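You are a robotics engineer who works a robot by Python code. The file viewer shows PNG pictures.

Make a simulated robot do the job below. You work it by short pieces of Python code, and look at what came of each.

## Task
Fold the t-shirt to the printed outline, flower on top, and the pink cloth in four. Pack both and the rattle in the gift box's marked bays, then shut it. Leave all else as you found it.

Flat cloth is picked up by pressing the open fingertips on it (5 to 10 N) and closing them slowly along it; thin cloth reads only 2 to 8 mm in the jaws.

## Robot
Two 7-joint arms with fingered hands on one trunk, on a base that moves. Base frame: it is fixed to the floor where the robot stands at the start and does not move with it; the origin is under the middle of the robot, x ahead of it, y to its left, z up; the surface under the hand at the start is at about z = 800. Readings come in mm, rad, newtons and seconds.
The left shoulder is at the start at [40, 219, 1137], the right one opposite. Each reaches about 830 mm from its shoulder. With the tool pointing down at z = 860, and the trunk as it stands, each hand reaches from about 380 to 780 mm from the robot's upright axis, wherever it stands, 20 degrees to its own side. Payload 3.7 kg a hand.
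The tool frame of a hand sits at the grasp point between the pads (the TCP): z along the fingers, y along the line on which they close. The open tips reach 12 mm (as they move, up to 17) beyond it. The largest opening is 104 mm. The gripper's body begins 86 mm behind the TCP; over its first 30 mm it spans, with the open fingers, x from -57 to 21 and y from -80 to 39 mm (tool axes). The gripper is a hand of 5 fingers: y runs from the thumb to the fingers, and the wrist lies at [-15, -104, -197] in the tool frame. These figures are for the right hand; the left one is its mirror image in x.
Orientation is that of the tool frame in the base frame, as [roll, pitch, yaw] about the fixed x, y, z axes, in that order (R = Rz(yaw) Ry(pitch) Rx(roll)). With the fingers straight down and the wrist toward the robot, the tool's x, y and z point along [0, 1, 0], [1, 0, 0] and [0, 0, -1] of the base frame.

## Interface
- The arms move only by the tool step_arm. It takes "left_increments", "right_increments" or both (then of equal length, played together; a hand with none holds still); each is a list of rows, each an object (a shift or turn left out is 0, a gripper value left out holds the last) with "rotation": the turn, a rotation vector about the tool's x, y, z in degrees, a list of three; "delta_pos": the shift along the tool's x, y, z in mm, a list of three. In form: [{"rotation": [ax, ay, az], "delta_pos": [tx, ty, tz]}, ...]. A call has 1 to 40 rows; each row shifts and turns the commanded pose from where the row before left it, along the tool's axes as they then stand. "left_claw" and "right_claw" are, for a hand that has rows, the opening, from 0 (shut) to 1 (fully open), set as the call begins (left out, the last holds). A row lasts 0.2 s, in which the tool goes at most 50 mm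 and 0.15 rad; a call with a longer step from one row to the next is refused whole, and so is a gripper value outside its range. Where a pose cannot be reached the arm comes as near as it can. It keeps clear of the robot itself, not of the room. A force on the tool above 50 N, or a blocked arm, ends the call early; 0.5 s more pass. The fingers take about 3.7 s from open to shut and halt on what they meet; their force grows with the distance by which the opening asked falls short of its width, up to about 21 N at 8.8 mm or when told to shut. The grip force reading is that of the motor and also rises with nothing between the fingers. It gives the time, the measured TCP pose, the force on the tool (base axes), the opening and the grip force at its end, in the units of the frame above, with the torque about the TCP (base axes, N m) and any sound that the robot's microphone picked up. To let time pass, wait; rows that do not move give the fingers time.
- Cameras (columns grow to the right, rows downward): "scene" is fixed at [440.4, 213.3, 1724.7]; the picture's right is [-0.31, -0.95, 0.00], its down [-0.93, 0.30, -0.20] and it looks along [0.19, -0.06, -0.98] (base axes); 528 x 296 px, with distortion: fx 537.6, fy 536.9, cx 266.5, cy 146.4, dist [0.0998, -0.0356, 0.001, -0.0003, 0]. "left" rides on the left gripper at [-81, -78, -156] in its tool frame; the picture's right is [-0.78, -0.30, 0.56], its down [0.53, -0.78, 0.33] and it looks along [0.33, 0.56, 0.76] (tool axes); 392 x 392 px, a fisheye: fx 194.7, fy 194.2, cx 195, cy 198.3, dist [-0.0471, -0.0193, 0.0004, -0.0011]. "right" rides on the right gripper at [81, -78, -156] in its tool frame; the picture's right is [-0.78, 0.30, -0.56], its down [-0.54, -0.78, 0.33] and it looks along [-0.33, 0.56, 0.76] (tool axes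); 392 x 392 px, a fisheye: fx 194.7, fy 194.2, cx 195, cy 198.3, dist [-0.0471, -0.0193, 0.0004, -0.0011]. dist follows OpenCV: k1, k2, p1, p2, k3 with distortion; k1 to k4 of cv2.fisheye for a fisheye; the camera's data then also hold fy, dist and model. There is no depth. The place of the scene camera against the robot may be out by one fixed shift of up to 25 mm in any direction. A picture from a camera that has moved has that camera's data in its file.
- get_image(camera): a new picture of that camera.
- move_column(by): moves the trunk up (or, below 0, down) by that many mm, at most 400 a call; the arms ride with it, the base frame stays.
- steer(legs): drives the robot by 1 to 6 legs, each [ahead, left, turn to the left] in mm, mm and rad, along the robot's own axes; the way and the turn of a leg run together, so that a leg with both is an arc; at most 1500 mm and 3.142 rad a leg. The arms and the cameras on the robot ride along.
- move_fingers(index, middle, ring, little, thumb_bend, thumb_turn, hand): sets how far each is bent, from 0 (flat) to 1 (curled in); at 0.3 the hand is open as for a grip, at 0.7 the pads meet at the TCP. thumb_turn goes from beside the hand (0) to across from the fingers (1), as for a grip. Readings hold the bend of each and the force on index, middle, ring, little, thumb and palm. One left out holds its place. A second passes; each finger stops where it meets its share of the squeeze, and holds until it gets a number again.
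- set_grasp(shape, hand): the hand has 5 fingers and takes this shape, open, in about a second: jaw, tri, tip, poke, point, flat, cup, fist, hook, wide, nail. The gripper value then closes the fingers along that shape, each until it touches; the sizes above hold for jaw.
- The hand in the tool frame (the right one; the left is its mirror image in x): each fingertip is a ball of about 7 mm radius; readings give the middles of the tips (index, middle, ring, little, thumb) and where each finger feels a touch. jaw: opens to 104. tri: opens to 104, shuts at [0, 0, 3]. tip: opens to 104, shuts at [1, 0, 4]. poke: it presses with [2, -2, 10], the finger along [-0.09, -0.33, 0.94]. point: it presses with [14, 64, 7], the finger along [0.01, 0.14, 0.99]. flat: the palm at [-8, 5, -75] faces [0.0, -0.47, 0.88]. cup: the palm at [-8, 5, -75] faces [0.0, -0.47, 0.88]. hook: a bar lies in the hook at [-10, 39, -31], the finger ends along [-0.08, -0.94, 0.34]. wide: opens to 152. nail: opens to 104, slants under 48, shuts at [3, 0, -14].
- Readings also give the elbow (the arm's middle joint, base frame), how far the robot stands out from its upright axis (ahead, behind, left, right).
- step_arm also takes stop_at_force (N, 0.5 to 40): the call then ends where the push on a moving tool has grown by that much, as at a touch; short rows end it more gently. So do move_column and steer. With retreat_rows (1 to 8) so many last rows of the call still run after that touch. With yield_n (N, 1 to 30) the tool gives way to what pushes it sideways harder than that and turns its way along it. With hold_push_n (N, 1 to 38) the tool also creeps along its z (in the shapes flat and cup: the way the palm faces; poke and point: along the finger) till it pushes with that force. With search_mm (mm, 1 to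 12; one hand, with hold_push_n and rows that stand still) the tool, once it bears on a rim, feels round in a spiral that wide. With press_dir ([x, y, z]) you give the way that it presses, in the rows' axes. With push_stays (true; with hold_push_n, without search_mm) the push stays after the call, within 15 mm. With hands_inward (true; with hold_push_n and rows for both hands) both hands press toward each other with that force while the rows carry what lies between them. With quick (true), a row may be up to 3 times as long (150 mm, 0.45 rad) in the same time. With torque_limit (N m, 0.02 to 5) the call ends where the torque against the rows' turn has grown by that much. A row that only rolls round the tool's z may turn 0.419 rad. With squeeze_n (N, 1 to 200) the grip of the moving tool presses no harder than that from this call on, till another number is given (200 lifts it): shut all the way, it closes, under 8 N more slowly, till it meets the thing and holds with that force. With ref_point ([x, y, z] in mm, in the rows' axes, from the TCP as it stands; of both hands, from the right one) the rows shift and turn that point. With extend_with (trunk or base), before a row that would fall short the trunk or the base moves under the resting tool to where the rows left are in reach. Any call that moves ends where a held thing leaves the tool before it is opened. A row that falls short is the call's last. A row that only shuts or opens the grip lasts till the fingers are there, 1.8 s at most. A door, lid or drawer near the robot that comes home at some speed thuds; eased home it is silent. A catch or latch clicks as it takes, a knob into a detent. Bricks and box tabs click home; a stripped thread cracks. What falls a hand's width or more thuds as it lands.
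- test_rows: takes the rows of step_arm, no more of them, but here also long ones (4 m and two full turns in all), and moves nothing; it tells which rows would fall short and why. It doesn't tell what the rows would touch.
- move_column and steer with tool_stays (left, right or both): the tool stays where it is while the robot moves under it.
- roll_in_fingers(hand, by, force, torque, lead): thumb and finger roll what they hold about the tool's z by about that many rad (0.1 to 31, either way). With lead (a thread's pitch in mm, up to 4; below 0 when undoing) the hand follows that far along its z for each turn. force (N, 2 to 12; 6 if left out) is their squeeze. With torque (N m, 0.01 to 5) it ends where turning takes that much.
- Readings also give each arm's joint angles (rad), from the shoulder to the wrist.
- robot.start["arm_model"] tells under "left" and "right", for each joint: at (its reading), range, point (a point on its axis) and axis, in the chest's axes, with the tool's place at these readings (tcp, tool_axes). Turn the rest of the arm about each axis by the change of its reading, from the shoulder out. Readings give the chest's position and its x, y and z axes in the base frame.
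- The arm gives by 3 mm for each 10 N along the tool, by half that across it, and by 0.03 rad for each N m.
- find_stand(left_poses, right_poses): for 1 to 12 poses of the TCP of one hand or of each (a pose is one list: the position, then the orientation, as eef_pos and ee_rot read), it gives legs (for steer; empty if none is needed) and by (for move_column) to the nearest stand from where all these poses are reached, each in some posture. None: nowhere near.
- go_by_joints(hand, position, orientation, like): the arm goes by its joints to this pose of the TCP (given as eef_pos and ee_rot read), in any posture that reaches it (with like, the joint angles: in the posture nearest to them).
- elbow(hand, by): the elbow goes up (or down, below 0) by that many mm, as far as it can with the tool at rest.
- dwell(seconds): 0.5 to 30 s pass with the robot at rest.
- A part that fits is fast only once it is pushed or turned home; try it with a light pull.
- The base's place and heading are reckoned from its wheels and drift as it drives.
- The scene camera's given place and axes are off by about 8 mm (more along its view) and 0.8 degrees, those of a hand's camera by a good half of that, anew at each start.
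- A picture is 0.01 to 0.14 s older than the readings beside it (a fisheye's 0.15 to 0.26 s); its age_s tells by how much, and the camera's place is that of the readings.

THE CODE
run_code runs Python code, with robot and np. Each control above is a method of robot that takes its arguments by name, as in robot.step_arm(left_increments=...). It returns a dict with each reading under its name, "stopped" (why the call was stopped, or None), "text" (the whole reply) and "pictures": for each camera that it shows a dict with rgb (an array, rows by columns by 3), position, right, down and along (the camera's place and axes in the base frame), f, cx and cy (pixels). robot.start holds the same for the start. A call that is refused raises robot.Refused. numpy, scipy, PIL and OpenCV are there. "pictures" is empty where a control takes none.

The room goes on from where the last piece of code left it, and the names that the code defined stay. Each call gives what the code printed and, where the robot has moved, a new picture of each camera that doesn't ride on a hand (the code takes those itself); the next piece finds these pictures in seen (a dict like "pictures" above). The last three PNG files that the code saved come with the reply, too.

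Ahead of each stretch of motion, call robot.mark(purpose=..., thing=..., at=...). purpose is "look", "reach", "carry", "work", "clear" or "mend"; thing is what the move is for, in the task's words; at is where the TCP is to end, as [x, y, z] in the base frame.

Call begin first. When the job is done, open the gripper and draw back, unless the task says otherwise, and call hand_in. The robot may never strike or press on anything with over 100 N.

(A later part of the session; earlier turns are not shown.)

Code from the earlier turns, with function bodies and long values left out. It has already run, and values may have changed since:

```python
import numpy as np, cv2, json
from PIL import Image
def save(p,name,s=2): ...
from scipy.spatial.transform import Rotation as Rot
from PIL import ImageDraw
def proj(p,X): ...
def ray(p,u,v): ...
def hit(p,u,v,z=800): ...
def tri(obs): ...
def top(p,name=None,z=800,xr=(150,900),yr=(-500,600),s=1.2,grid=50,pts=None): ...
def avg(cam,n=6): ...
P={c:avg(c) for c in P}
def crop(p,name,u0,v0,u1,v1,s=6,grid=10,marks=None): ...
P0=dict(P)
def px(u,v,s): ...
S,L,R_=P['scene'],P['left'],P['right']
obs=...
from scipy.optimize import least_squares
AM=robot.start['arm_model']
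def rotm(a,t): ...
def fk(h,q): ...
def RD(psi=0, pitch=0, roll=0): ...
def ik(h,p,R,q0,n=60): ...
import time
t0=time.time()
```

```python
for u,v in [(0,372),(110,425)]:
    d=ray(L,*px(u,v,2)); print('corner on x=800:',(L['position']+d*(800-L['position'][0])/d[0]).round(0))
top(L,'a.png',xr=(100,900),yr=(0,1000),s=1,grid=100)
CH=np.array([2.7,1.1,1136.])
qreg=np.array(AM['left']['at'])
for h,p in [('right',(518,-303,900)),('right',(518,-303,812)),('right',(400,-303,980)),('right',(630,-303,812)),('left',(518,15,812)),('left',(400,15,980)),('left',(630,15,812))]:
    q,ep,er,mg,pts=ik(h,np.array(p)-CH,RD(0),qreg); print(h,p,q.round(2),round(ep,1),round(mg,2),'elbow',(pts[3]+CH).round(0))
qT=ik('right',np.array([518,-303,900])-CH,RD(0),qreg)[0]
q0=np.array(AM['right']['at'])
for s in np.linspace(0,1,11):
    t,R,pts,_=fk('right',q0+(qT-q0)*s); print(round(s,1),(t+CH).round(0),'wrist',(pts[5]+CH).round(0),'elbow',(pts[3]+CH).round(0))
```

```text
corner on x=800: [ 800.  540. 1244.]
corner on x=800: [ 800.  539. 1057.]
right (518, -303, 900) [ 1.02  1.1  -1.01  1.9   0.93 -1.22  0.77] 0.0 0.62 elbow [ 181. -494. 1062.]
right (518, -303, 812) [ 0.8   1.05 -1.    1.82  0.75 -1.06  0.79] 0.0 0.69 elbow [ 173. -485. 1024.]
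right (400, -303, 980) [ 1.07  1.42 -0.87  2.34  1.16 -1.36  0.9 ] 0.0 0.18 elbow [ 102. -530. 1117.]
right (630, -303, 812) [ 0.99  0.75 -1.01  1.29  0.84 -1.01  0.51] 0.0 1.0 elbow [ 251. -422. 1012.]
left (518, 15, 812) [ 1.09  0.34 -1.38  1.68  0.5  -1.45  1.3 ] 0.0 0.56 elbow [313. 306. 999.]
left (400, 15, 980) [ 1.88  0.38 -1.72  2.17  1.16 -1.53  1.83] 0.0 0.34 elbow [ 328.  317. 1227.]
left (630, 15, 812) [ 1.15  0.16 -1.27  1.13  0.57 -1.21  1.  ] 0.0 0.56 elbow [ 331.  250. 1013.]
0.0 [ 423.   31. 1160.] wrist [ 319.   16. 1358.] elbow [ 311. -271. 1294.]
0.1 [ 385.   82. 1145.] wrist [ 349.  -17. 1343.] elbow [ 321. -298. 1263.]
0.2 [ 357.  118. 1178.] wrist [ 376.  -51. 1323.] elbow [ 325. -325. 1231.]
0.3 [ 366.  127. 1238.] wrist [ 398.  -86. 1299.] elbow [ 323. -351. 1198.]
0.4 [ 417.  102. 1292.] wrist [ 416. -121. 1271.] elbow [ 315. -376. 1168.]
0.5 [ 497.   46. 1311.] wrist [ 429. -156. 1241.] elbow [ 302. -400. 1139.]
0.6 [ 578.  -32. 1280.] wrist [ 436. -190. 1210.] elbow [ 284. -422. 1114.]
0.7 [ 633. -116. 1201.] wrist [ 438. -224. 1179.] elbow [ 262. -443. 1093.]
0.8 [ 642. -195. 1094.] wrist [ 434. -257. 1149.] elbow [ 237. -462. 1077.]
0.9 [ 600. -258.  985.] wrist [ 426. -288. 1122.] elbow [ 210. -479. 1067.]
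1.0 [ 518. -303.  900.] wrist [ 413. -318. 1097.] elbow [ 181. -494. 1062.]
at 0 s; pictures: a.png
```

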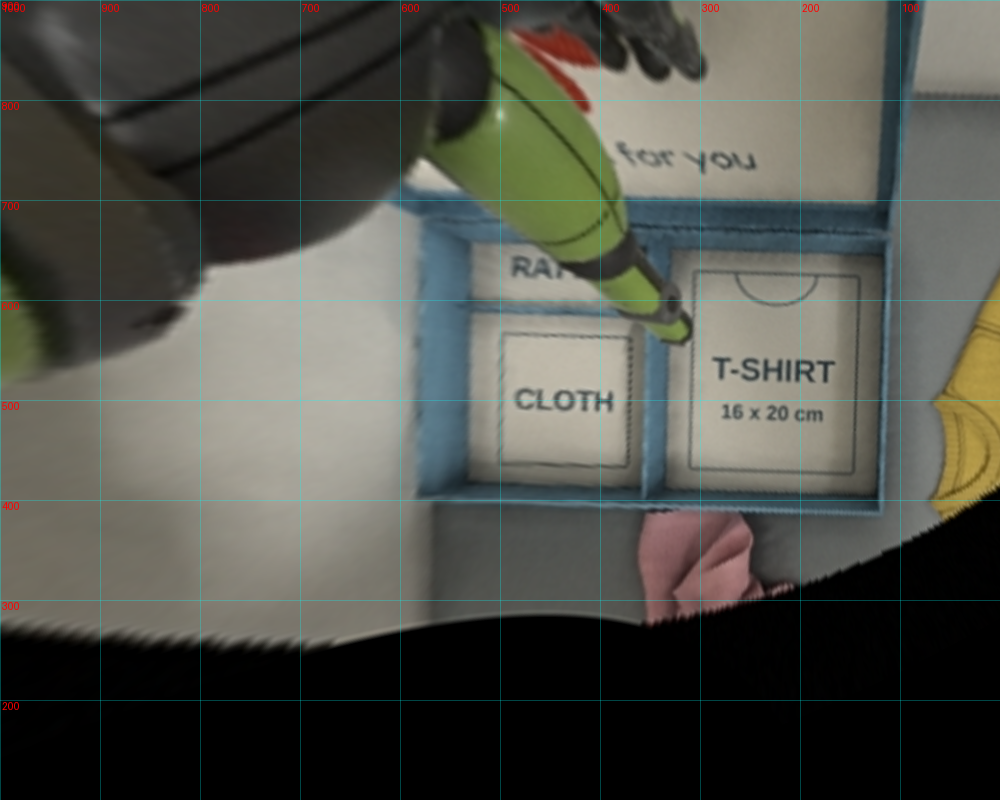

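```python
ST=dict(robot.start)
def upd(r):
    global ST
    ST.update({k:v for k,v in r.items() if k not in('pictures',)}); return r
def pose(h): return np.array(ST[h+'_eef_pos'],float),Rot.from_euler('xyz',ST[h+'_ee_rot']).as_matrix()
def eul(R): return [float(a) for a in Rot.from_matrix(R).as_euler('xyz')]
def show(r=None,hs=('left','right')):
    if r is not None: print('t',r.get('time'),'stopped',r.get('stopped'))
    for h in hs:
        p,R=pose(h)
        print(' ',h,p,'psi %.0f'%np.degrees(np.arctan2(R[1,1],R[0,1])),'z',R[:,2].round(2),'F',ST[h+'_contact_force'],'w',ST[h+'_grip_width'],'gf',ST[h+'_gripper_force'],'ff',ST[h+'_finger forces'],'\n      q',ST[h+'_joint angles'],'elb',ST[h+'_elbow'])
VIEWS=[]
def look(cam,n=4):
    p=avg(cam,n)
    if cam!='scene': p['tool']=pose(cam)
    p['cam']=cam; p['t']=ST['time']; VIEWS.append(p); return p
for c in P0:
    P0[c]['cam']=c;P0[c]['t']=0
    if c!='scene': P0[c]['tool']=pose(c)
    VIEWS.append(P0[c])
tgt=[500,-300,960]
qT=ik('right',np.array(tgt)-CH,RD(0),qreg)[0]
robot.mark(purpose='reach',thing='t-shirt',at=[518,-303,812])
try:
    r=upd(robot.go_by_joints(hand='right',position=tgt,orientation=eul(RD(0)),like=[float(a) for a in qT]))
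    print(r['text']); 
    pr=look('right'); save(pr,'a.png',3); top(pr,'b.png',xr=(100,850),yr=(-600,300),s=1.4)
except robot.Refused as e: print('refused',e)
```

```text
time: 5.2
left_eef_pos: [597.9, 214.3, 1007.3]
left_ee_rot: [3.14, 0.005, 1.569]
left_contact_force: [0.4, 0.3, 0.2]
left_wrist_torque: [-0.04, 0.07, -0.03]
left_grip_width: 103.7
left_gripper_force: 0.0
left_shape: jaw
left_bend: [0.3, 0.3, 0.3, 0.3, 0.3, 0.97]
left_finger forces: [0.0, 0.1, 0.0, 0.0, 0.0, 0.0]
left_fingertips: [[-5.8, 57.8, 3.6], [10.7, 59.1, 3.9], [28.1, 60.5, -0.4], [43.0, 57.1, -19.8], [0.6, -59.1, 1.4]]
left_joint angles: [1.309, 0.682, -0.948, 1.59, 0.913, -1.532, 0.7]
left_elbow: [291.0, 407.0, 1082.0]
right_eef_pos: [499.8, -300.2, 960.2]
right_ee_rot: [-3.142, -0.004, 1.571]
right_contact_force: [0.0, 0.0, -0.2]
right_wrist_torque: [0.0, 0.0, 0.01]
right_grip_width: 103.7
right_gripper_force: 0.0
right_shape: jaw
right_bend: [0.3, 0.3, 0.3, 0.3, 0.3, 0.97]
right_finger forces: [0.0, 0.0, 0.0, 0.1, 0.0, 0.0]
right_fingertips: [[6.1, 57.9, 2.8], [-10.0, 58.3, 4.4], [-28.6, 59.3, 0.1], [-43.0, 56.0, -19.4], [-0.3, -59.3, 1.6]]
right_joint angles: [1.169, 1.152, -1.007, 1.99, 1.051, -1.342, 0.78]
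right_elbow: [176.9, -502.0, 1091.2]
trunk travel left (down, up): [-374.0, 98.0]
robot x, y, heading: [-3.5, 2.4, -0.0]
stands out: [670.0, 360.0, 490.0, 580.0]
chest position: [2.4, -0.7, 1136.5]
chest axes: [[1.0, 0.0, -0.0022], [0.0, 1.0, 0.0005], [0.0022, -0.0005, 1.0]]
at 5 s; pictures: scene, a.png, b.png
```

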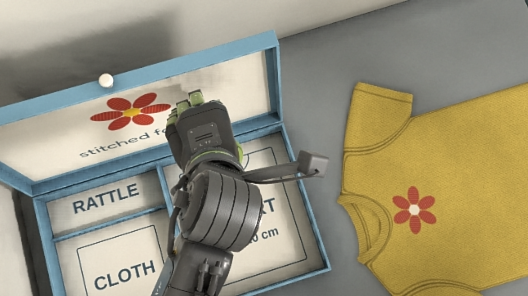

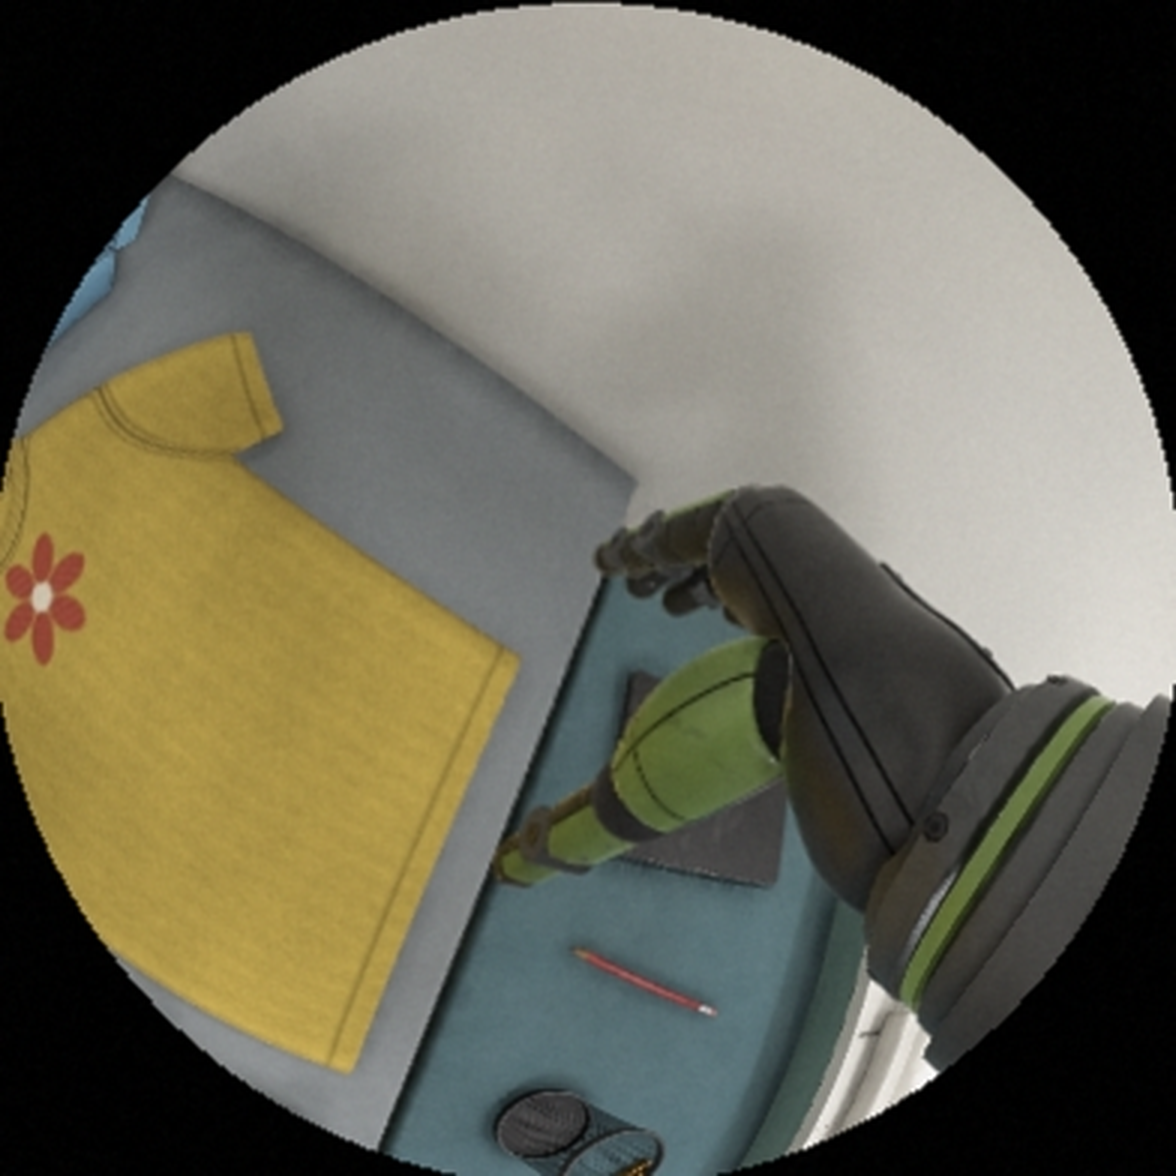

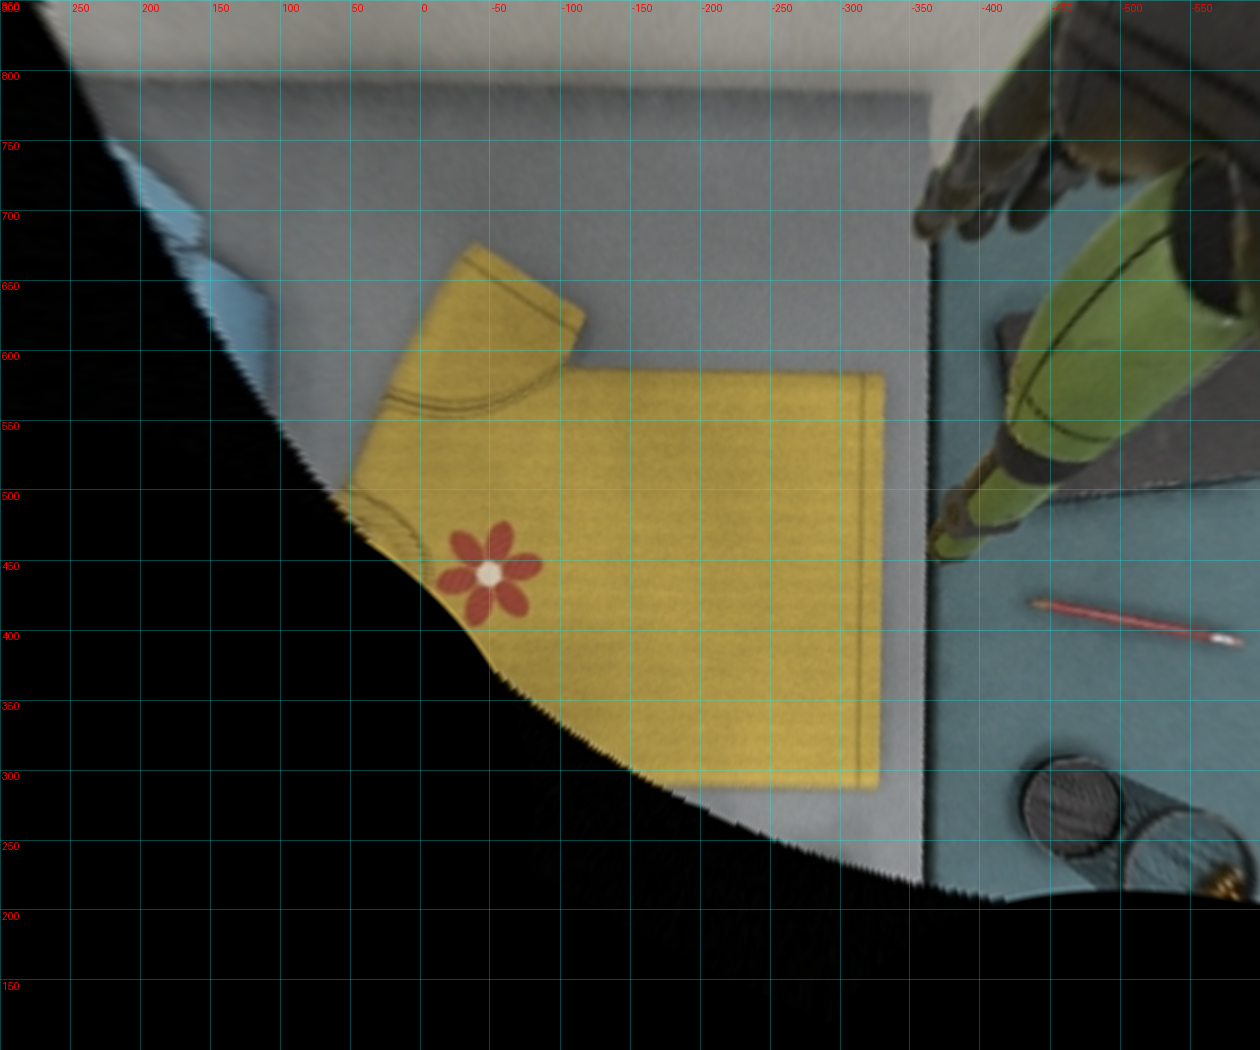

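```python
from scipy.spatial.transform import Slerp
from scipy.interpolate import PchipInterpolator
def path(h,wps,n,ease=True,knots=None,start=None):
    """poses after each of n rows through waypoints [(pos,R or None)]"""
    p0,R0=start or pose(h); ps=[p0];Rs=[R0]
    for p,R in wps: ps.append(np.array(p,float));Rs.append(Rs[-1] if R is None else R)
    ps=np.array(ps)
    if knots is None:
        d=[max(np.linalg.norm(ps[i+1]-ps[i]),300*Rot.from_matrix(Rs[i].T@Rs[i+1]).magnitude(),1e-3) for i in range(len(ps)-1)]
        knots=np.r_[0,np.cumsum(d)]
    knots=np.array(knots,float)/knots[-1]
    t=np.arange(1,n+1)/n
    if ease and n>=4:
        m=max(1,min(3,n//4)); w=np.minimum(1,np.minimum(np.arange(1,n+1),np.arange(n,0,-1))/(m+1)); t=np.cumsum(w)/w.sum()
    t=np.clip(t,0,1)
    pp=PchipInterpolator(knots,ps)(t) if len(ps)>2 else ps[0]+t[:,None]*(ps[1]-ps[0])
    RR=Slerp(knots,Rot.from_matrix(np.array(Rs)))(t).as_matrix()
    return list(zip(pp,RR))
def torows(h,poses,start=None):
    p,R=start or pose(h); rows=[]
    for q,Q in poses:
        rows.append({'delta_pos':[float(a) for a in R.T@(q-p)],'rotation':[float(a) for a in Rot.from_matrix(R.T@Q).as_rotvec(degrees=True)]}); p,R=q,Q
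    return rows
def still(n): return [{'delta_pos':[0,0,0],'rotation':[0,0,0]} for i in range(n)]
def go(left=None,right=None,n=10,lc=None,rc=None,ease=True,knots=None,hold=0,test=False,quiet=False,**kw):
    a={}
    for h,w,c in(('left',left,lc),('right',right,rc)):
        if w is None: continue
        a[h+'_increments']=(torows(h,path(h,w,n,ease,knots)) if len(w) else still(n))+still(hold)
        if c is not None and not test: a[h+'_claw']=c
    if test:
        r=robot.test_rows(**a); print('TEST',r['text'][:700]); return r
    r=upd(robot.step_arm(**a,**kw))
    if not quiet: show(r,[h for h,w in(('left',left),('right',right)) if w is not None])
    for k in r:
        if 'sound' in k or 'short' in k: print(k,r[k])
    extra=[l for l in r['text'].split('\n') if not l.startswith(('left_','right_','time','trunk travel','robot x','stands out','chest '))]
    if extra: print('  >>',extra)
    return r
Lw=[((560,150,985),RD(0)),((519,16,900),RD(0))]
Rw=[((508,-302,935),RD(0)),((516,-304,900),RD(0))]
go(Lw,Rw,n=10,test=True)
robot.mark(purpose='reach',thing='t-shirt',at=[519,16,812])
r=go(Lw,Rw,n=10,lc=0.46,rc=0.46)
pl=look('left'); pr=look('right'); 
print(ST['left_fingertips'],ST['right_fingertips'])
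top(pl,'a.png',xr=(250,750),yr=(-400,250),s=1.6); top(pr,'b.png',xr=(250,750),yr=(-400,250),s=1.6)
ps=look('scene'); top(ps,'c.png',xr=(250,850),yr=(-400,600),s=1.3)
```

```text
TEST every row is in reach
left fingertips at the last pose, as now bent (base frame): [[576.0, 11.0, 898.0], [577.0, 28.0, 897.0], [578.0, 45.0, 901.0], [575.0, 60.0, 920.0], [459.0, 17.0, 899.0]]
right fingertips at the last pose, as now bent (base frame): [[574.0, -298.0, 897.0], [575.0, -315.0, 896.0], [575.0, -332.0, 900.0], [573.0, -347.0, 919.0], [457.0, -304.0, 898.0]]
t 8.3 stopped None
  left [518.6  16.2 900.5] psi -0 z [ 0.  0. -1.] F [0.3, 0.2, 0.4] w 47.9 gf 0.1 ff [0.0, 0.0, 0.1, 0.1, 0.1, 0.0] 
      q [1.148, 0.316, -1.185, 1.773, 0.578, -1.667, 1.19] elb [323.0, 299.9, 1018.0]
  right [ 516.1 -304.3  899.8] psi 0 z [-0.01 -0.   -1.  ] F [0.1, 0.1, 0.1] w 47.9 gf 0.0 ff [0.0, 0.0, 0.0, 0.0, 0.1, 0.0] 
      q [1.058, 1.115, -1.058, 1.913, 0.937, -1.213, 0.782] elb [180.2, -496.1, 1069.8]
  >> ["left joints allow a turn about the tool's z of: [2.793, -2.269]", "right joints allow a turn about the tool's z of: [2.443, -3.316]"]
[[-6.2, 31.4, 3.5], [11.2, 30.6, 3.8], [27.2, 31.9, 0.1], [42.0, 34.2, -12.3], [0.3, -32.2, 3.8]] [[5.9, 30.8, 4.7], [-10.8, 30.9, 4.5], [-27.3, 32.4, -0.6], [-42.1, 34.1, -11.9], [0.1, -31.6, 3.1]]
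at 8 s; pictures: scene, a.png, b.png, c.png
```

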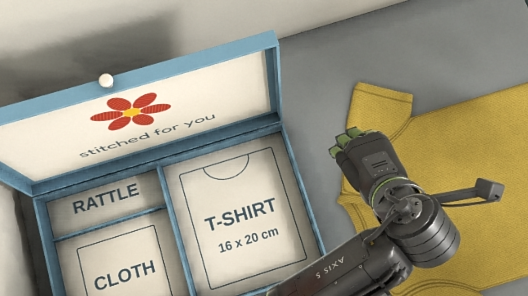

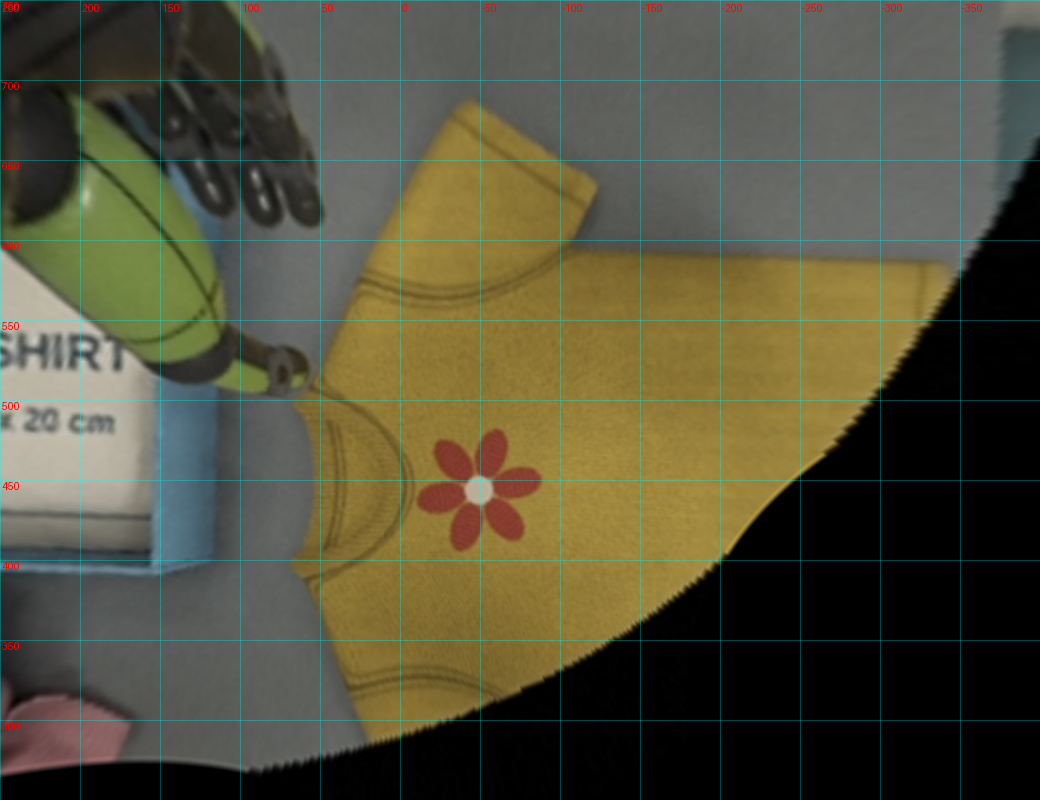

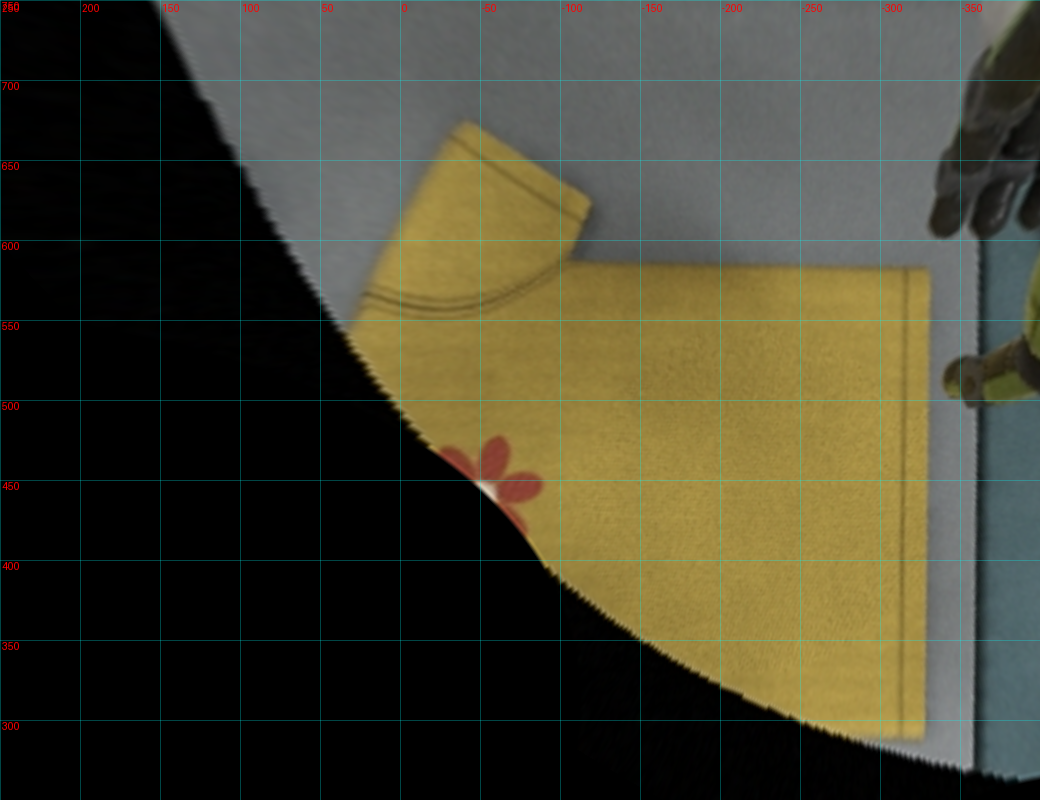

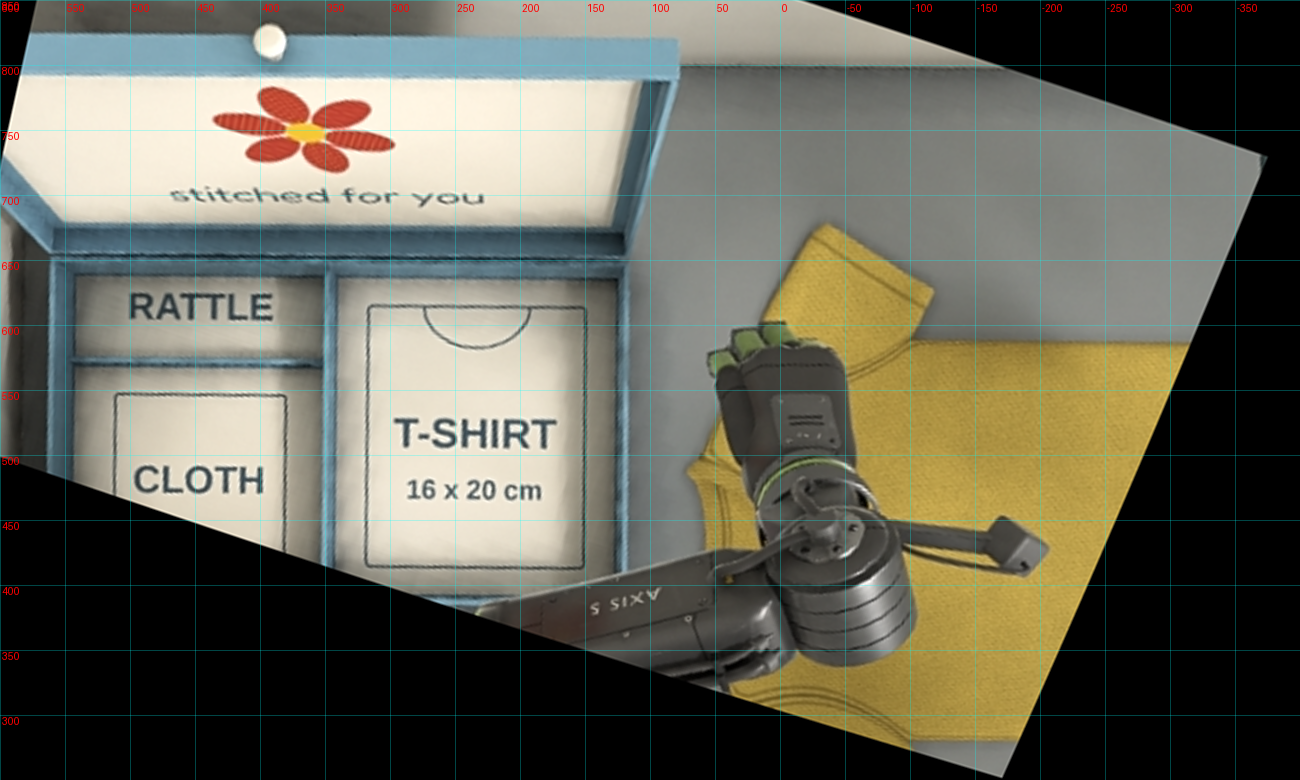

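```python
def tips(h):
    p,R=pose(h); return np.array([p+R@np.array(t) for t in ST[h+'_fingertips']])
crop(pl,'a.png',140,170,240,300,s=9,marks=tips('left'))
crop(pr,'b.png',150,170,250,300,s=9,marks=tips('right'))
print(proj(pl,tips('left')),proj(pr,tips('right')))
```

```text
[[191.80959122 205.97227506]
 [179.92175853 214.87499389]
 [166.97936146 220.12211278]
 [149.88789355 221.92478107]
 [206.3245038  263.64341143]] [[196.03661328 206.8061723 ]
 [207.91692234 214.52853933]
 [222.02529869 219.52686808]
 [238.32214822 222.04477622]
 [182.24061153 262.66915495]]
at 8 s; pictures: a.png, b.png
```

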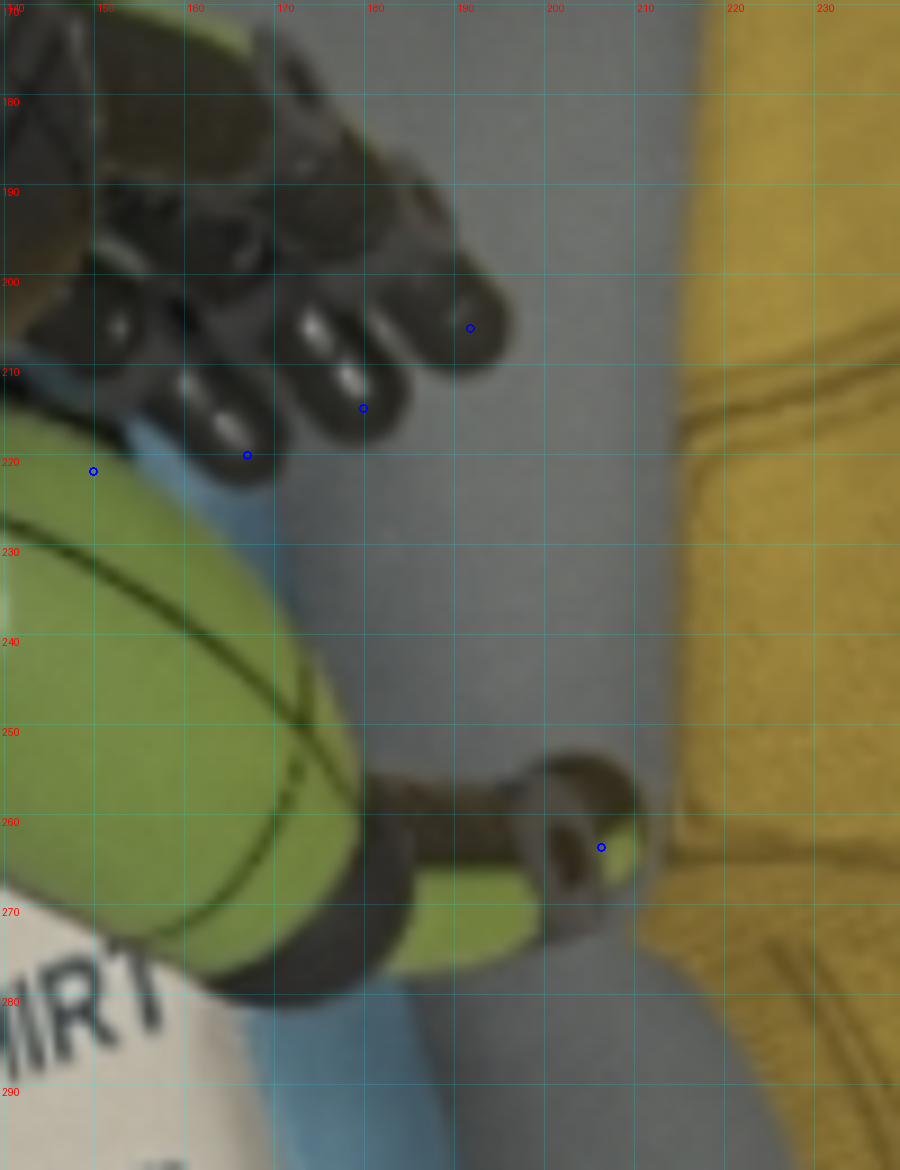

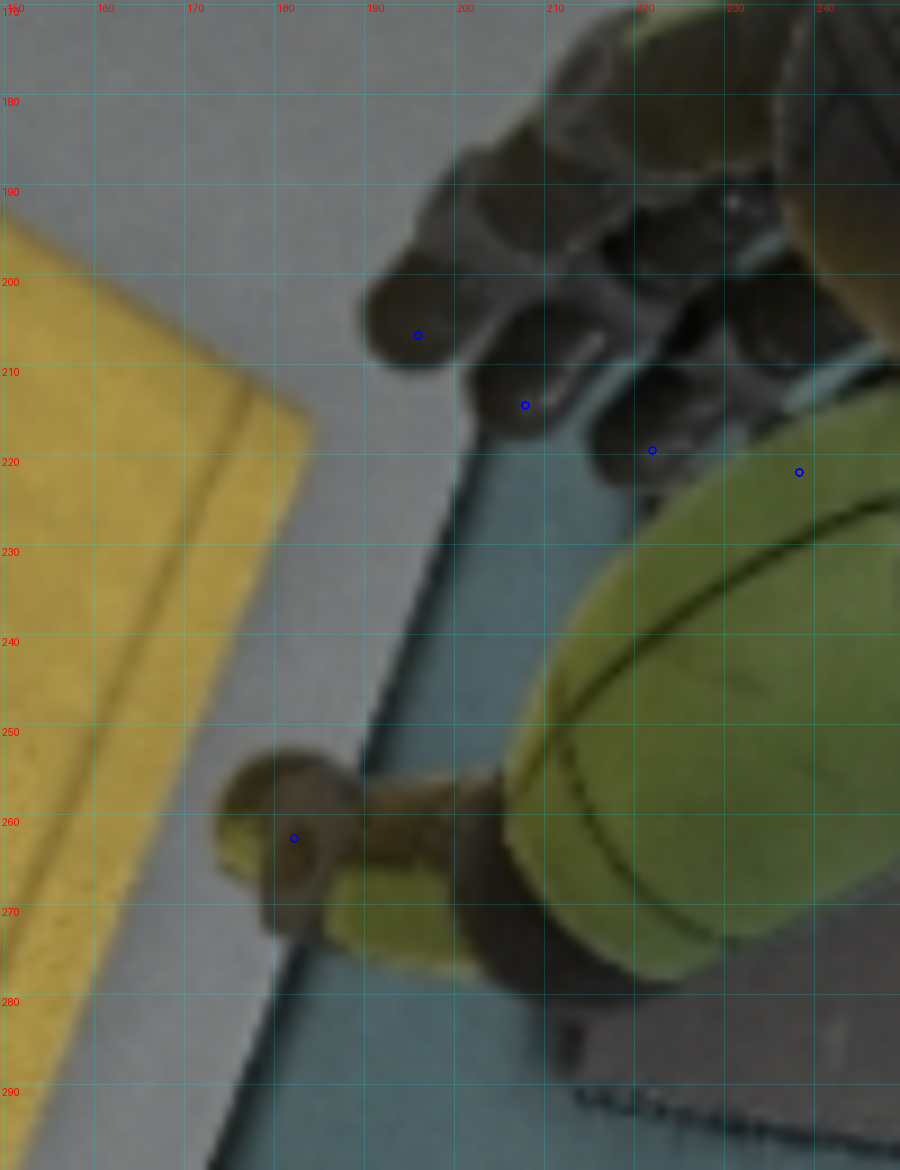

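```python
CAL={c:np.zeros(6) for c in('scene','left','right')}
def cal(p,c=None):
    c=CAL[p['cam']] if c is None else c
    M=np.array([p['right'],p['down'],p['along']]).T
    q=dict(p); M2=M@Rot.from_rotvec(c[:3]).as_matrix()
    q['right'],q['down'],q['along']=M2.T; q['position']=p['position']+M@c[3:]; return q
def patch(p,X,half,s=2):
    im=top(p,None,z=X[2],xr=(X[0]-half,X[0]+half),yr=(X[1]-half,X[1]+half),s=s).astype(np.float32)
    g=cv2.GaussianBlur(im,(0,0),2.5); return g
def match(ref,X,p,half=22,sr=18):
    a=patch(ref,X,half); b=patch(p,X,half+sr)
    if (b.sum(2)<12).mean()>0.1: return None
    m=cv2.matchTemplate(b,a,cv2.TM_CCOEFF_NORMED); _,mx,_,loc=cv2.minMaxLoc(m)
    if mx<0.8: return None
    Y=np.array([X[0]-(loc[1]/2-sr),X[1]-(loc[0]/2-sr),X[2]]); return proj(p,Y),mx,Y
print([(i,v['cam'],v['t']) for i,v in enumerate(VIEWS)])
LM={'sleeve tip':(6,(678,-35,803)),'sleeve2':(6,(627,-116,803)),'armpit':(6,(588,-103,803)),'flower':(2,(440,-46,803)),'collarF':(2,(494,68,803)),'collarN':(2,(392,68,803)),
'hemF':(3,(584,-330,803)),'hemN':(3,(288,-327,803)),'oNR':(6,(415,152,804)),'oFR':(6,(615,150,804)),'oFL':(6,(615,317,804)),'oNL':(6,(415,318,804)),'cFL':(6,(547,512,804)),'cFR':(6,(547,381,804)),'txt':(6,(473,225,804)),'seam':(6,(563,28,803))}
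OBS=[]
for k,(ri,X) in LM.items():
    X=np.array(X,float); s=''
    for i,v in enumerate(VIEWS):
        if i==0: continue
        m=match(VIEWS[ri],X,v)
        if m: OBS.append((k,i,m[0])); s+=f' v{i}:{m[2][:2].round(0)}({m[1]:.2f})'
    print(k,s)
TIP=[(4,tips('left')[j],uv) for j,uv in[(0,(190.2,204.5)),(1,(178.6,212.3)),(2,(165,217.3)),(4,(203.5,261))]]+[(5,tips('right')[j],uv) for j,uv in[(0,(196,204.3)),(1,(207.7,212)),(2,(221.5,217.3)),(4,(181,260.7))]]
names=list(LM)
def res(x):
    C={'scene':x[:6],'left':x[6:12],'right':x[12:18]}; zs,zb=x[18:20]; XY=x[20:].reshape(-1,2); r=[]
    cv=[cal(v,C[v['cam']]) for v in VIEWS]
    for k,i,uv in OBS:
        X=np.r_[XY[names.index(k)],zs if LM[k][1][2]==803 else zb]; r+=list((proj(cv[i],X)-uv)/0.8)
    for i,X,uv in TIP: r+=list((proj(cv[i],X)-uv)/1.2)
    r+=list(x[:3]/0.012)+list(x[3:6]/12)+list(x[6:9]/0.007)+list(x[9:12]/3)+list(x[12:15]/0.007)+list(x[15:18]/3)+[(zs-803)/8,(zb-zs-2)/3]
    r.append((np.linalg.norm(XY[names.index('oNR')]-XY[names.index('oFR')])-200)/3)
    return np.array(r)
x0=np.r_[np.zeros(18),803,804,np.array([LM[k][1][:2] for k in names]).ravel()]
sol=least_squares(res,x0,loss='soft_l1',x_scale=np.r_[[.01]*3,[5]*3,[.01]*3,[5]*3,[.01]*3,[5]*3,[5]*(len(x0)-18)])
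x=sol.x; print(x[:20].round(3)); print('rms',np.sqrt(np.mean(sol.fun**2)),np.abs(sol.fun).max())
for k,xy in zip(names,x[20:].reshape(-1,2)): print(k,xy.round(1))
CAL={'scene':x[:6],'left':x[6:12],'right':x[12:18]}
for i in (4,5):
    print(i,[ (k,hit(cal(VIEWS[i]),*uv,z=x[18])[:2].round(0)) for k,j,uv in OBS if j==i])
```

```text
[(0, 'scene', 0), (1, 'left', 0), (2, 'right', 0), (3, 'right', 5.2), (4, 'left', 8.3), (5, 'right', 8.3), (6, 'scene', 8.3)]
sleeve tip  v1:[684. -44.](0.97) v2:[676. -36.](0.93) v3:[675. -42.](0.93) v4:[686. -43.](0.94) v5:[672. -44.](0.93) v6:[678. -35.](1.00)
sleeve2  v1:[ 632. -122.](0.92) v2:[ 626. -114.](0.90) v3:[ 626. -118.](0.98) v4:[ 634. -122.](0.98) v5:[ 624. -120.](0.97) v6:[ 627. -116.](1.00)
armpit  v1:[ 592. -106.](0.93) v2:[ 586. -100.](0.90) v3:[ 588. -106.](0.93) v4:[ 592. -108.](0.98) v5:[ 586. -108.](0.98) v6:[ 588. -103.](1.00)
flower  v2:[440. -46.](1.00) v3:[440. -52.](0.99) v4:[444. -50.](0.99)
collarF  v1:[502.  66.](0.95) v2:[494.  68.](1.00) v6:[492.  71.](0.94)
collarN  v2:[392.  68.](1.00) v4:[397.  64.](0.95)
hemF  v3:[ 584. -330.](1.00) v5:[ 578. -330.](0.91)
hemN  v2:[ 286. -324.](0.97) v3:[ 288. -327.](1.00)
oNR  v1:[430. 148.](0.92) v2:[424. 148.](0.85) v6:[415. 152.](1.00)
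oFR  v1:[625. 141.](0.98) v2:[616. 146.](0.96) v6:[615. 150.](1.00)
oFL  v1:[629. 304.](0.94) v2:[618. 306.](0.95) v6:[615. 317.](1.00)
oNL  v1:[428. 308.](0.91) v2:[428. 308.](0.86) v4:[430. 304.](0.88)
cFL  v1:[565. 496.](0.94) v2:[552. 496.](0.95) v6:[547. 512.](1.00)
cFR  v1:[564. 370.](0.93) v2:[552. 370.](0.97) v6:[547. 381.](1.00)
txt  v1:[488. 217.](0.96) v2:[478. 218.](0.92) v4:[486. 215.](0.93) v6:[473. 225.](1.00)
seam  v6:[563.  28.](0.99)
[ 3.00000e-03  1.00000e-03  1.40000e-02  3.54800e+00 -4.23900e+00
  1.94670e+01 -1.50000e-02  1.00000e-03  1.00000e-03  1.80800e+00
  3.69000e-01  2.20100e+00  1.00000e-03  4.00000e-03  7.00000e-03
  2.72000e-01  2.13400e+00 -1.21100e+00  7.97852e+02  7.99418e+02]
rms 0.544432232779339 2.200226646415153
sleeve tip [680.7 -40.6]
sleeve2 [ 629.7 -119.2]
armpit [ 590.1 -106. ]
flower [440.8 -49.6]
collarF [497.9  66.7]
collarN [392.7  66.6]
hemF [ 582.1 -334. ]
hemN [ 284.5 -328.3]
oNR [424.3 147.7]
oFR [621.2 143. ]
oFL [623.5 307.2]
oNL [425.3 309.5]
cFL [558.7 500.6]
cFR [557.5 371.9]
txt [482.1 218.6]
seam [568.2  22.8]
4 [('sleeve tip', array([682., -41.])), ('sleeve2', array([ 631., -119.])), ('armpit', array([ 590., -106.])), ('flower', array([441., -50.])), ('collarN', array([393.,  67.])), ('oNL', array([425., 312.])), ('txt', array([482., 220.]))]
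5 [('sleeve tip', array([679., -41.])), ('sleeve2', array([ 629., -119.])), ('armpit', array([ 589., -107.])), ('hemF', array([ 580., -334.]))]
at 8 s; pictures: none, as the robot has not moved
```

```python
robot.mark(purpose='reach',thing='t-shirt',at=[524,14,810])
r=go([((524,14,818),RD(-1.5))],[((514,-305,818),RD(-1.5))],n=6)
r=go([],[],n=6,hold_push_n=7)
pl=look('left',2); pr=look('right',2)
def duo(name='duo.png',s=2,a=None,b=None):
    im=np.hstack([(a or pl)['rgb'],(b or pr)['rgb']]); Image.fromarray(im).resize((im.shape[1]*s,im.shape[0]*s),Image.BICUBIC).save(name)
duo()
```

```text
t 9.9 stopped None
  left [524.1  14.6 817.5] psi -1 z [-0. -0. -1.] F [-0.2, 0.2, 0.2] w 47.9 gf 0.0 ff [0.1, 0.0, 0.0, 0.0, 0.0, 0.0] 
      q [1.03, 0.325, -1.272, 1.676, 0.468, -1.477, 1.201] elb [306.0, 301.8, 982.9]
  right [ 514.4 -304.9  817.6] psi -2 z [ 0.  0. -1.] F [0.1, 0.2, -0.1] w 47.9 gf 0.0 ff [0.0, 0.1, 0.0, 0.0, 0.0, 0.1] 
      q [0.894, 1.086, -1.11, 1.855, 0.756, -1.051, 0.881] elb [173.0, -491.1, 1040.9]
  >> ["left joints allow a turn about the tool's z of: [2.443, -1.92]", "right joints allow a turn about the tool's z of: [2.443, -3.316]"]
t 11.3 stopped None
  left [524.   13.8 815.5] psi -1 z [ 0.01 -0.01 -1.  ] F [-0.1, 0.7, 6.9] w 47.9 gf 0.1 ff [0.0, 0.0, 0.1, 0.0, 0.0, 0.0] 
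      q [1.023, 0.325, -1.274, 1.67, 0.456, -1.464, 1.204] elb [304.9, 302.0, 982.0]
  right [ 515.  -304.9  807.4] psi -2 z [ 0.  0. -1.] F [-1.0, 0.1, 7.8] w 47.9 gf 0.1 ff [0.0, 0.0, 0.0, 0.0, 0.0, 0.0] 
      q [0.874, 1.073, -1.114, 1.833, 0.735, -1.025, 0.885] elb [174.1, -488.9, 1036.0]
  >> ["left joints allow a turn about the tool's z of: [2.443, -1.92]", "right joints allow a turn about the tool's z of: [2.443, -3.142]"]
at 11 s; pictures: scene, duo.png
```

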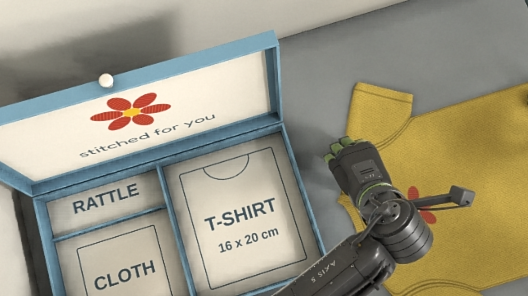

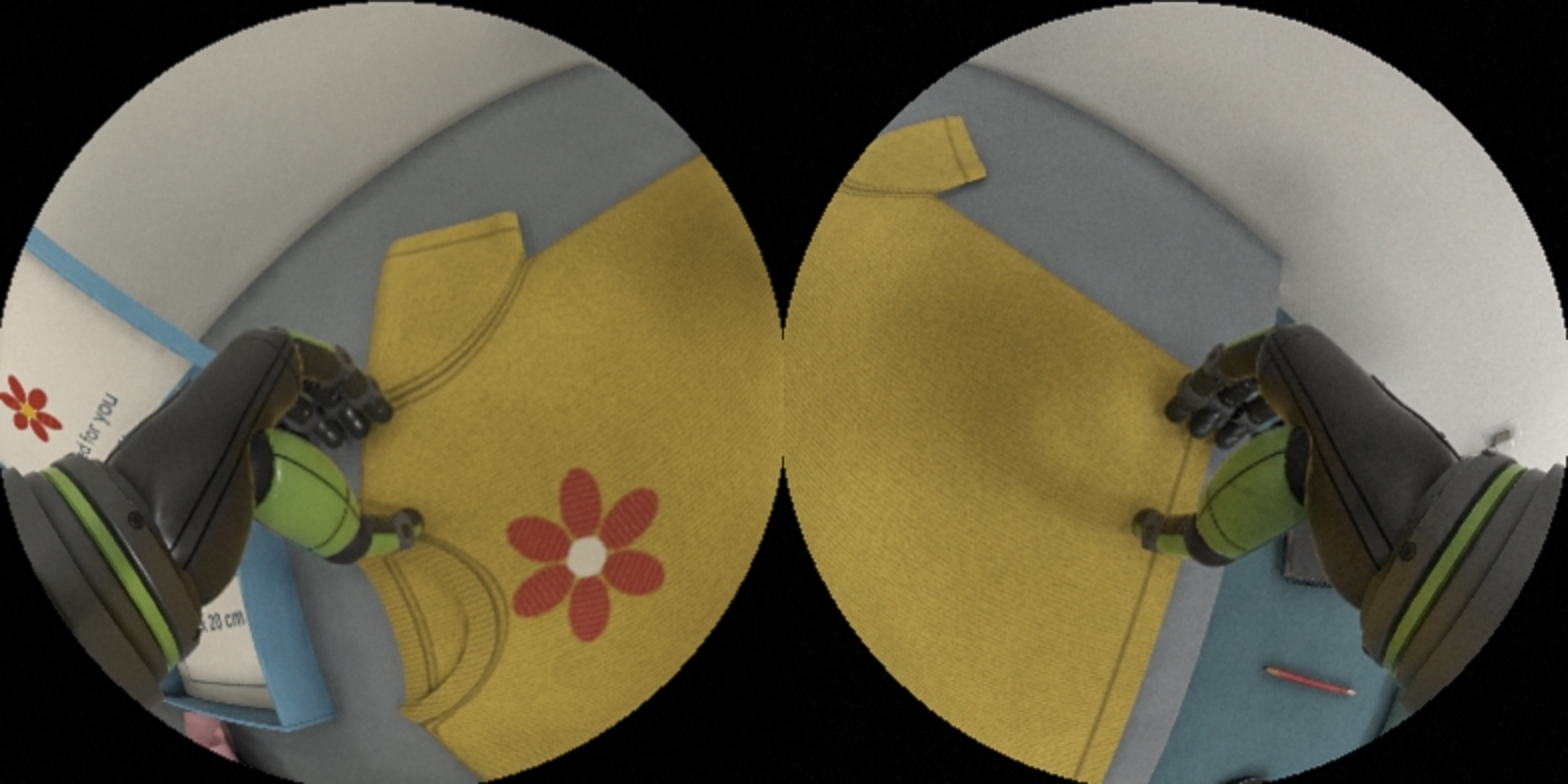

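```python
print(ST['left_wrist_torque'],ST['right_wrist_torque'],ST['left_fingertips'],ST['right_fingertips'])
robot.mark(purpose='work',thing='t-shirt',at=[524,14,812])
r=go([],[],n=11,lc=0,rc=0,hold_push_n=7)
print(ST['left_fingertips'],ST['right_fingertips'])
pl=look('left',2); pr=look('right',2); duo()
```

```text
[-0.06, -0.06, -0.02] [-0.01, 0.15, -0.01] [[-6.2, 31.4, 3.5], [11.2, 30.6, 3.8], [27.2, 31.9, 0.1], [42.0, 34.2, -12.3], [0.3, -32.2, 3.8]] [[5.9, 30.8, 4.7], [-10.8, 30.9, 4.5], [-27.3, 32.4, -0.6], [-42.1, 34.1, -11.9], [-0.4, -33.0, 3.4]]
t 15.9 stopped None
  left [523.8  12.9 816.4] psi -1 z [ 0.   -0.01 -1.  ] F [-1.0, 0.6, 7.1] w 0.0 gf 21.3 ff [0.0, 0.0, 0.0, 0.0, 0.0, 0.0] 
      q [1.025, 0.321, -1.272, 1.669, 0.461, -1.47, 1.201] elb [305.0, 301.1, 981.9]
  right [ 515.3 -304.5  807.9] psi -2 z [ 0.01  0.   -1.  ] F [-0.1, -0.3, 6.8] w 0.0 gf 20.9 ff [0.0, 0.1, 0.0, 0.0, 0.0, 0.0] 
      q [0.873, 1.073, -1.112, 1.834, 0.733, -1.026, 0.885] elb [174.1, -488.9, 1036.0]
  >> ["left joints allow a turn about the tool's z of: [2.443, -1.92]", "right joints allow a turn about the tool's z of: [2.443, -3.142]"]
[[-7.2, 3.6, 4.9], [11.2, 3.8, 4.1], [27.2, 0.0, 1.1], [41.1, 1.0, -12.1], [-0.5, -10.7, 4.3]] [[6.7, 1.6, 4.1], [-10.3, 1.3, 4.0], [-27.0, 0.3, 1.1], [-42.1, 1.8, -13.7], [0.1, -11.3, 4.0]]
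at 16 s; pictures: scene, duo.png
```

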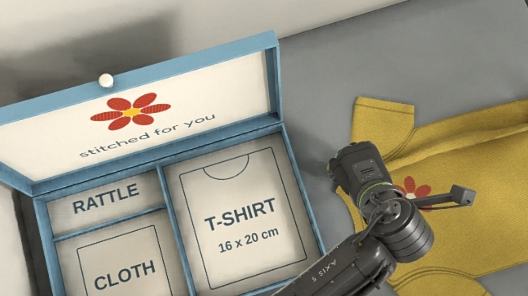

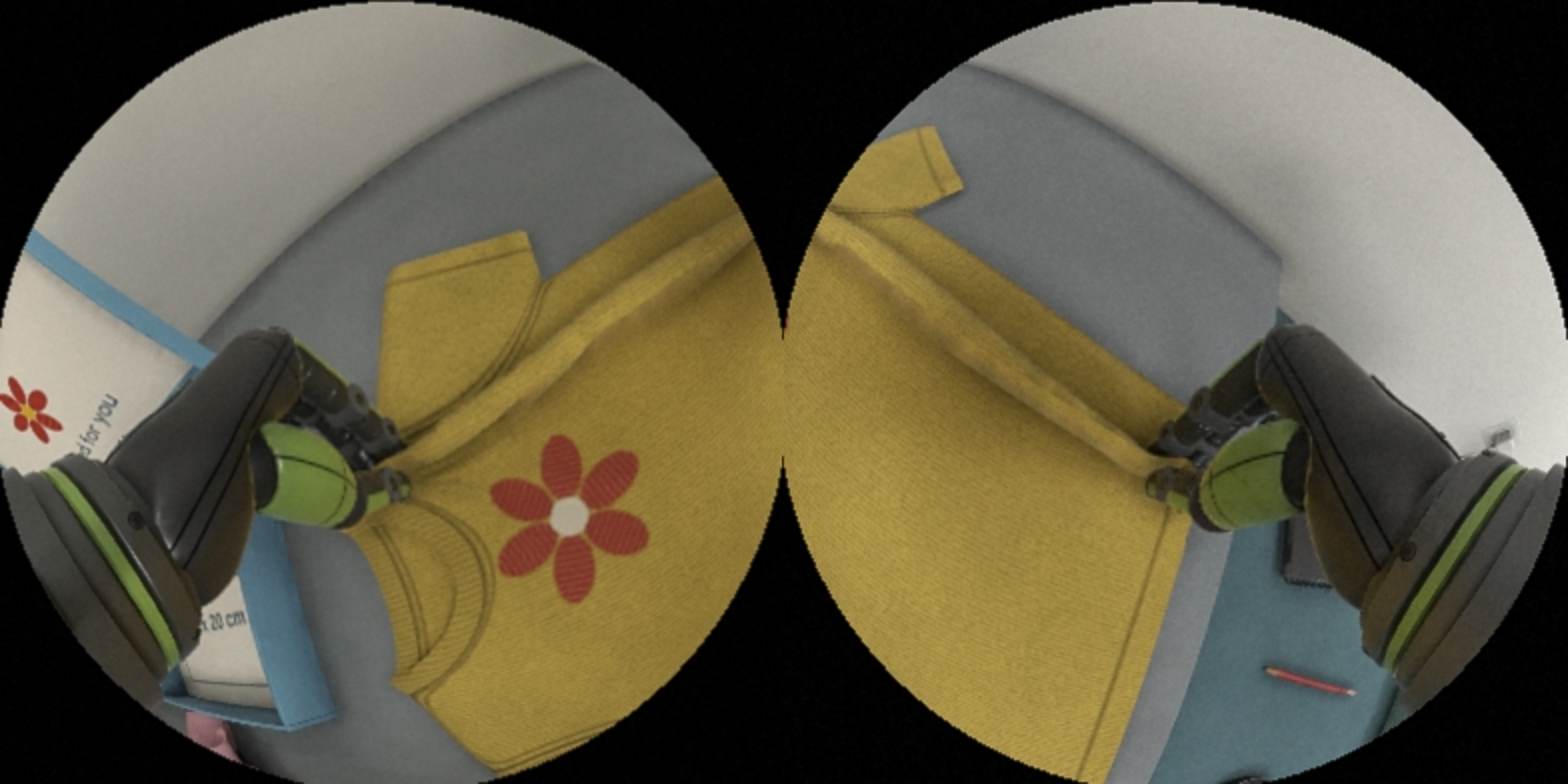

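```python
def rel(h,*ds,R=None):
    p,R0=pose(h); return [(p+np.array(d,float),R) for d in ds]
robot.mark(purpose='work',thing='t-shirt',at=[464,13,996])
D=[(-5,0,30),(-35,0,110),(-60,0,180)]
r=go(rel('left',*D),rel('right',*D),n=14)
pl=look('left',2); pr=look('right',2); duo()
```

```text
t 19.3 stopped None
  left [464.5  14.  992.8] psi -1 z [ 0. -0. -1.] F [0.3, 0.1, 0.1] w 0.0 gf 21.3 ff [0.0, 0.0, 0.0, 0.0, 0.1, 0.0] 
      q [1.421, 0.353, -1.223, 1.962, 0.878, -1.822, 1.367] elb [342.2, 310.9, 1097.9]
  right [ 454.5 -304.5  983. ] psi -2 z [ 0.  0. -1.] F [-0.1, 0.3, -0.3] w 0.0 gf 21.9 ff [0.0, 0.0, 0.1, 0.0, 0.0, 0.0] 
      q [1.134, 1.251, -0.904, 2.155, 1.101, -1.426, 0.855] elb [149.0, -514.9, 1099.9]
  >> ["left joints allow a turn about the tool's z of: [3.84, -2.269]", "right joints allow a turn about the tool's z of: [2.443, -3.665]"]
at 20 s; pictures: scene, duo.png
```

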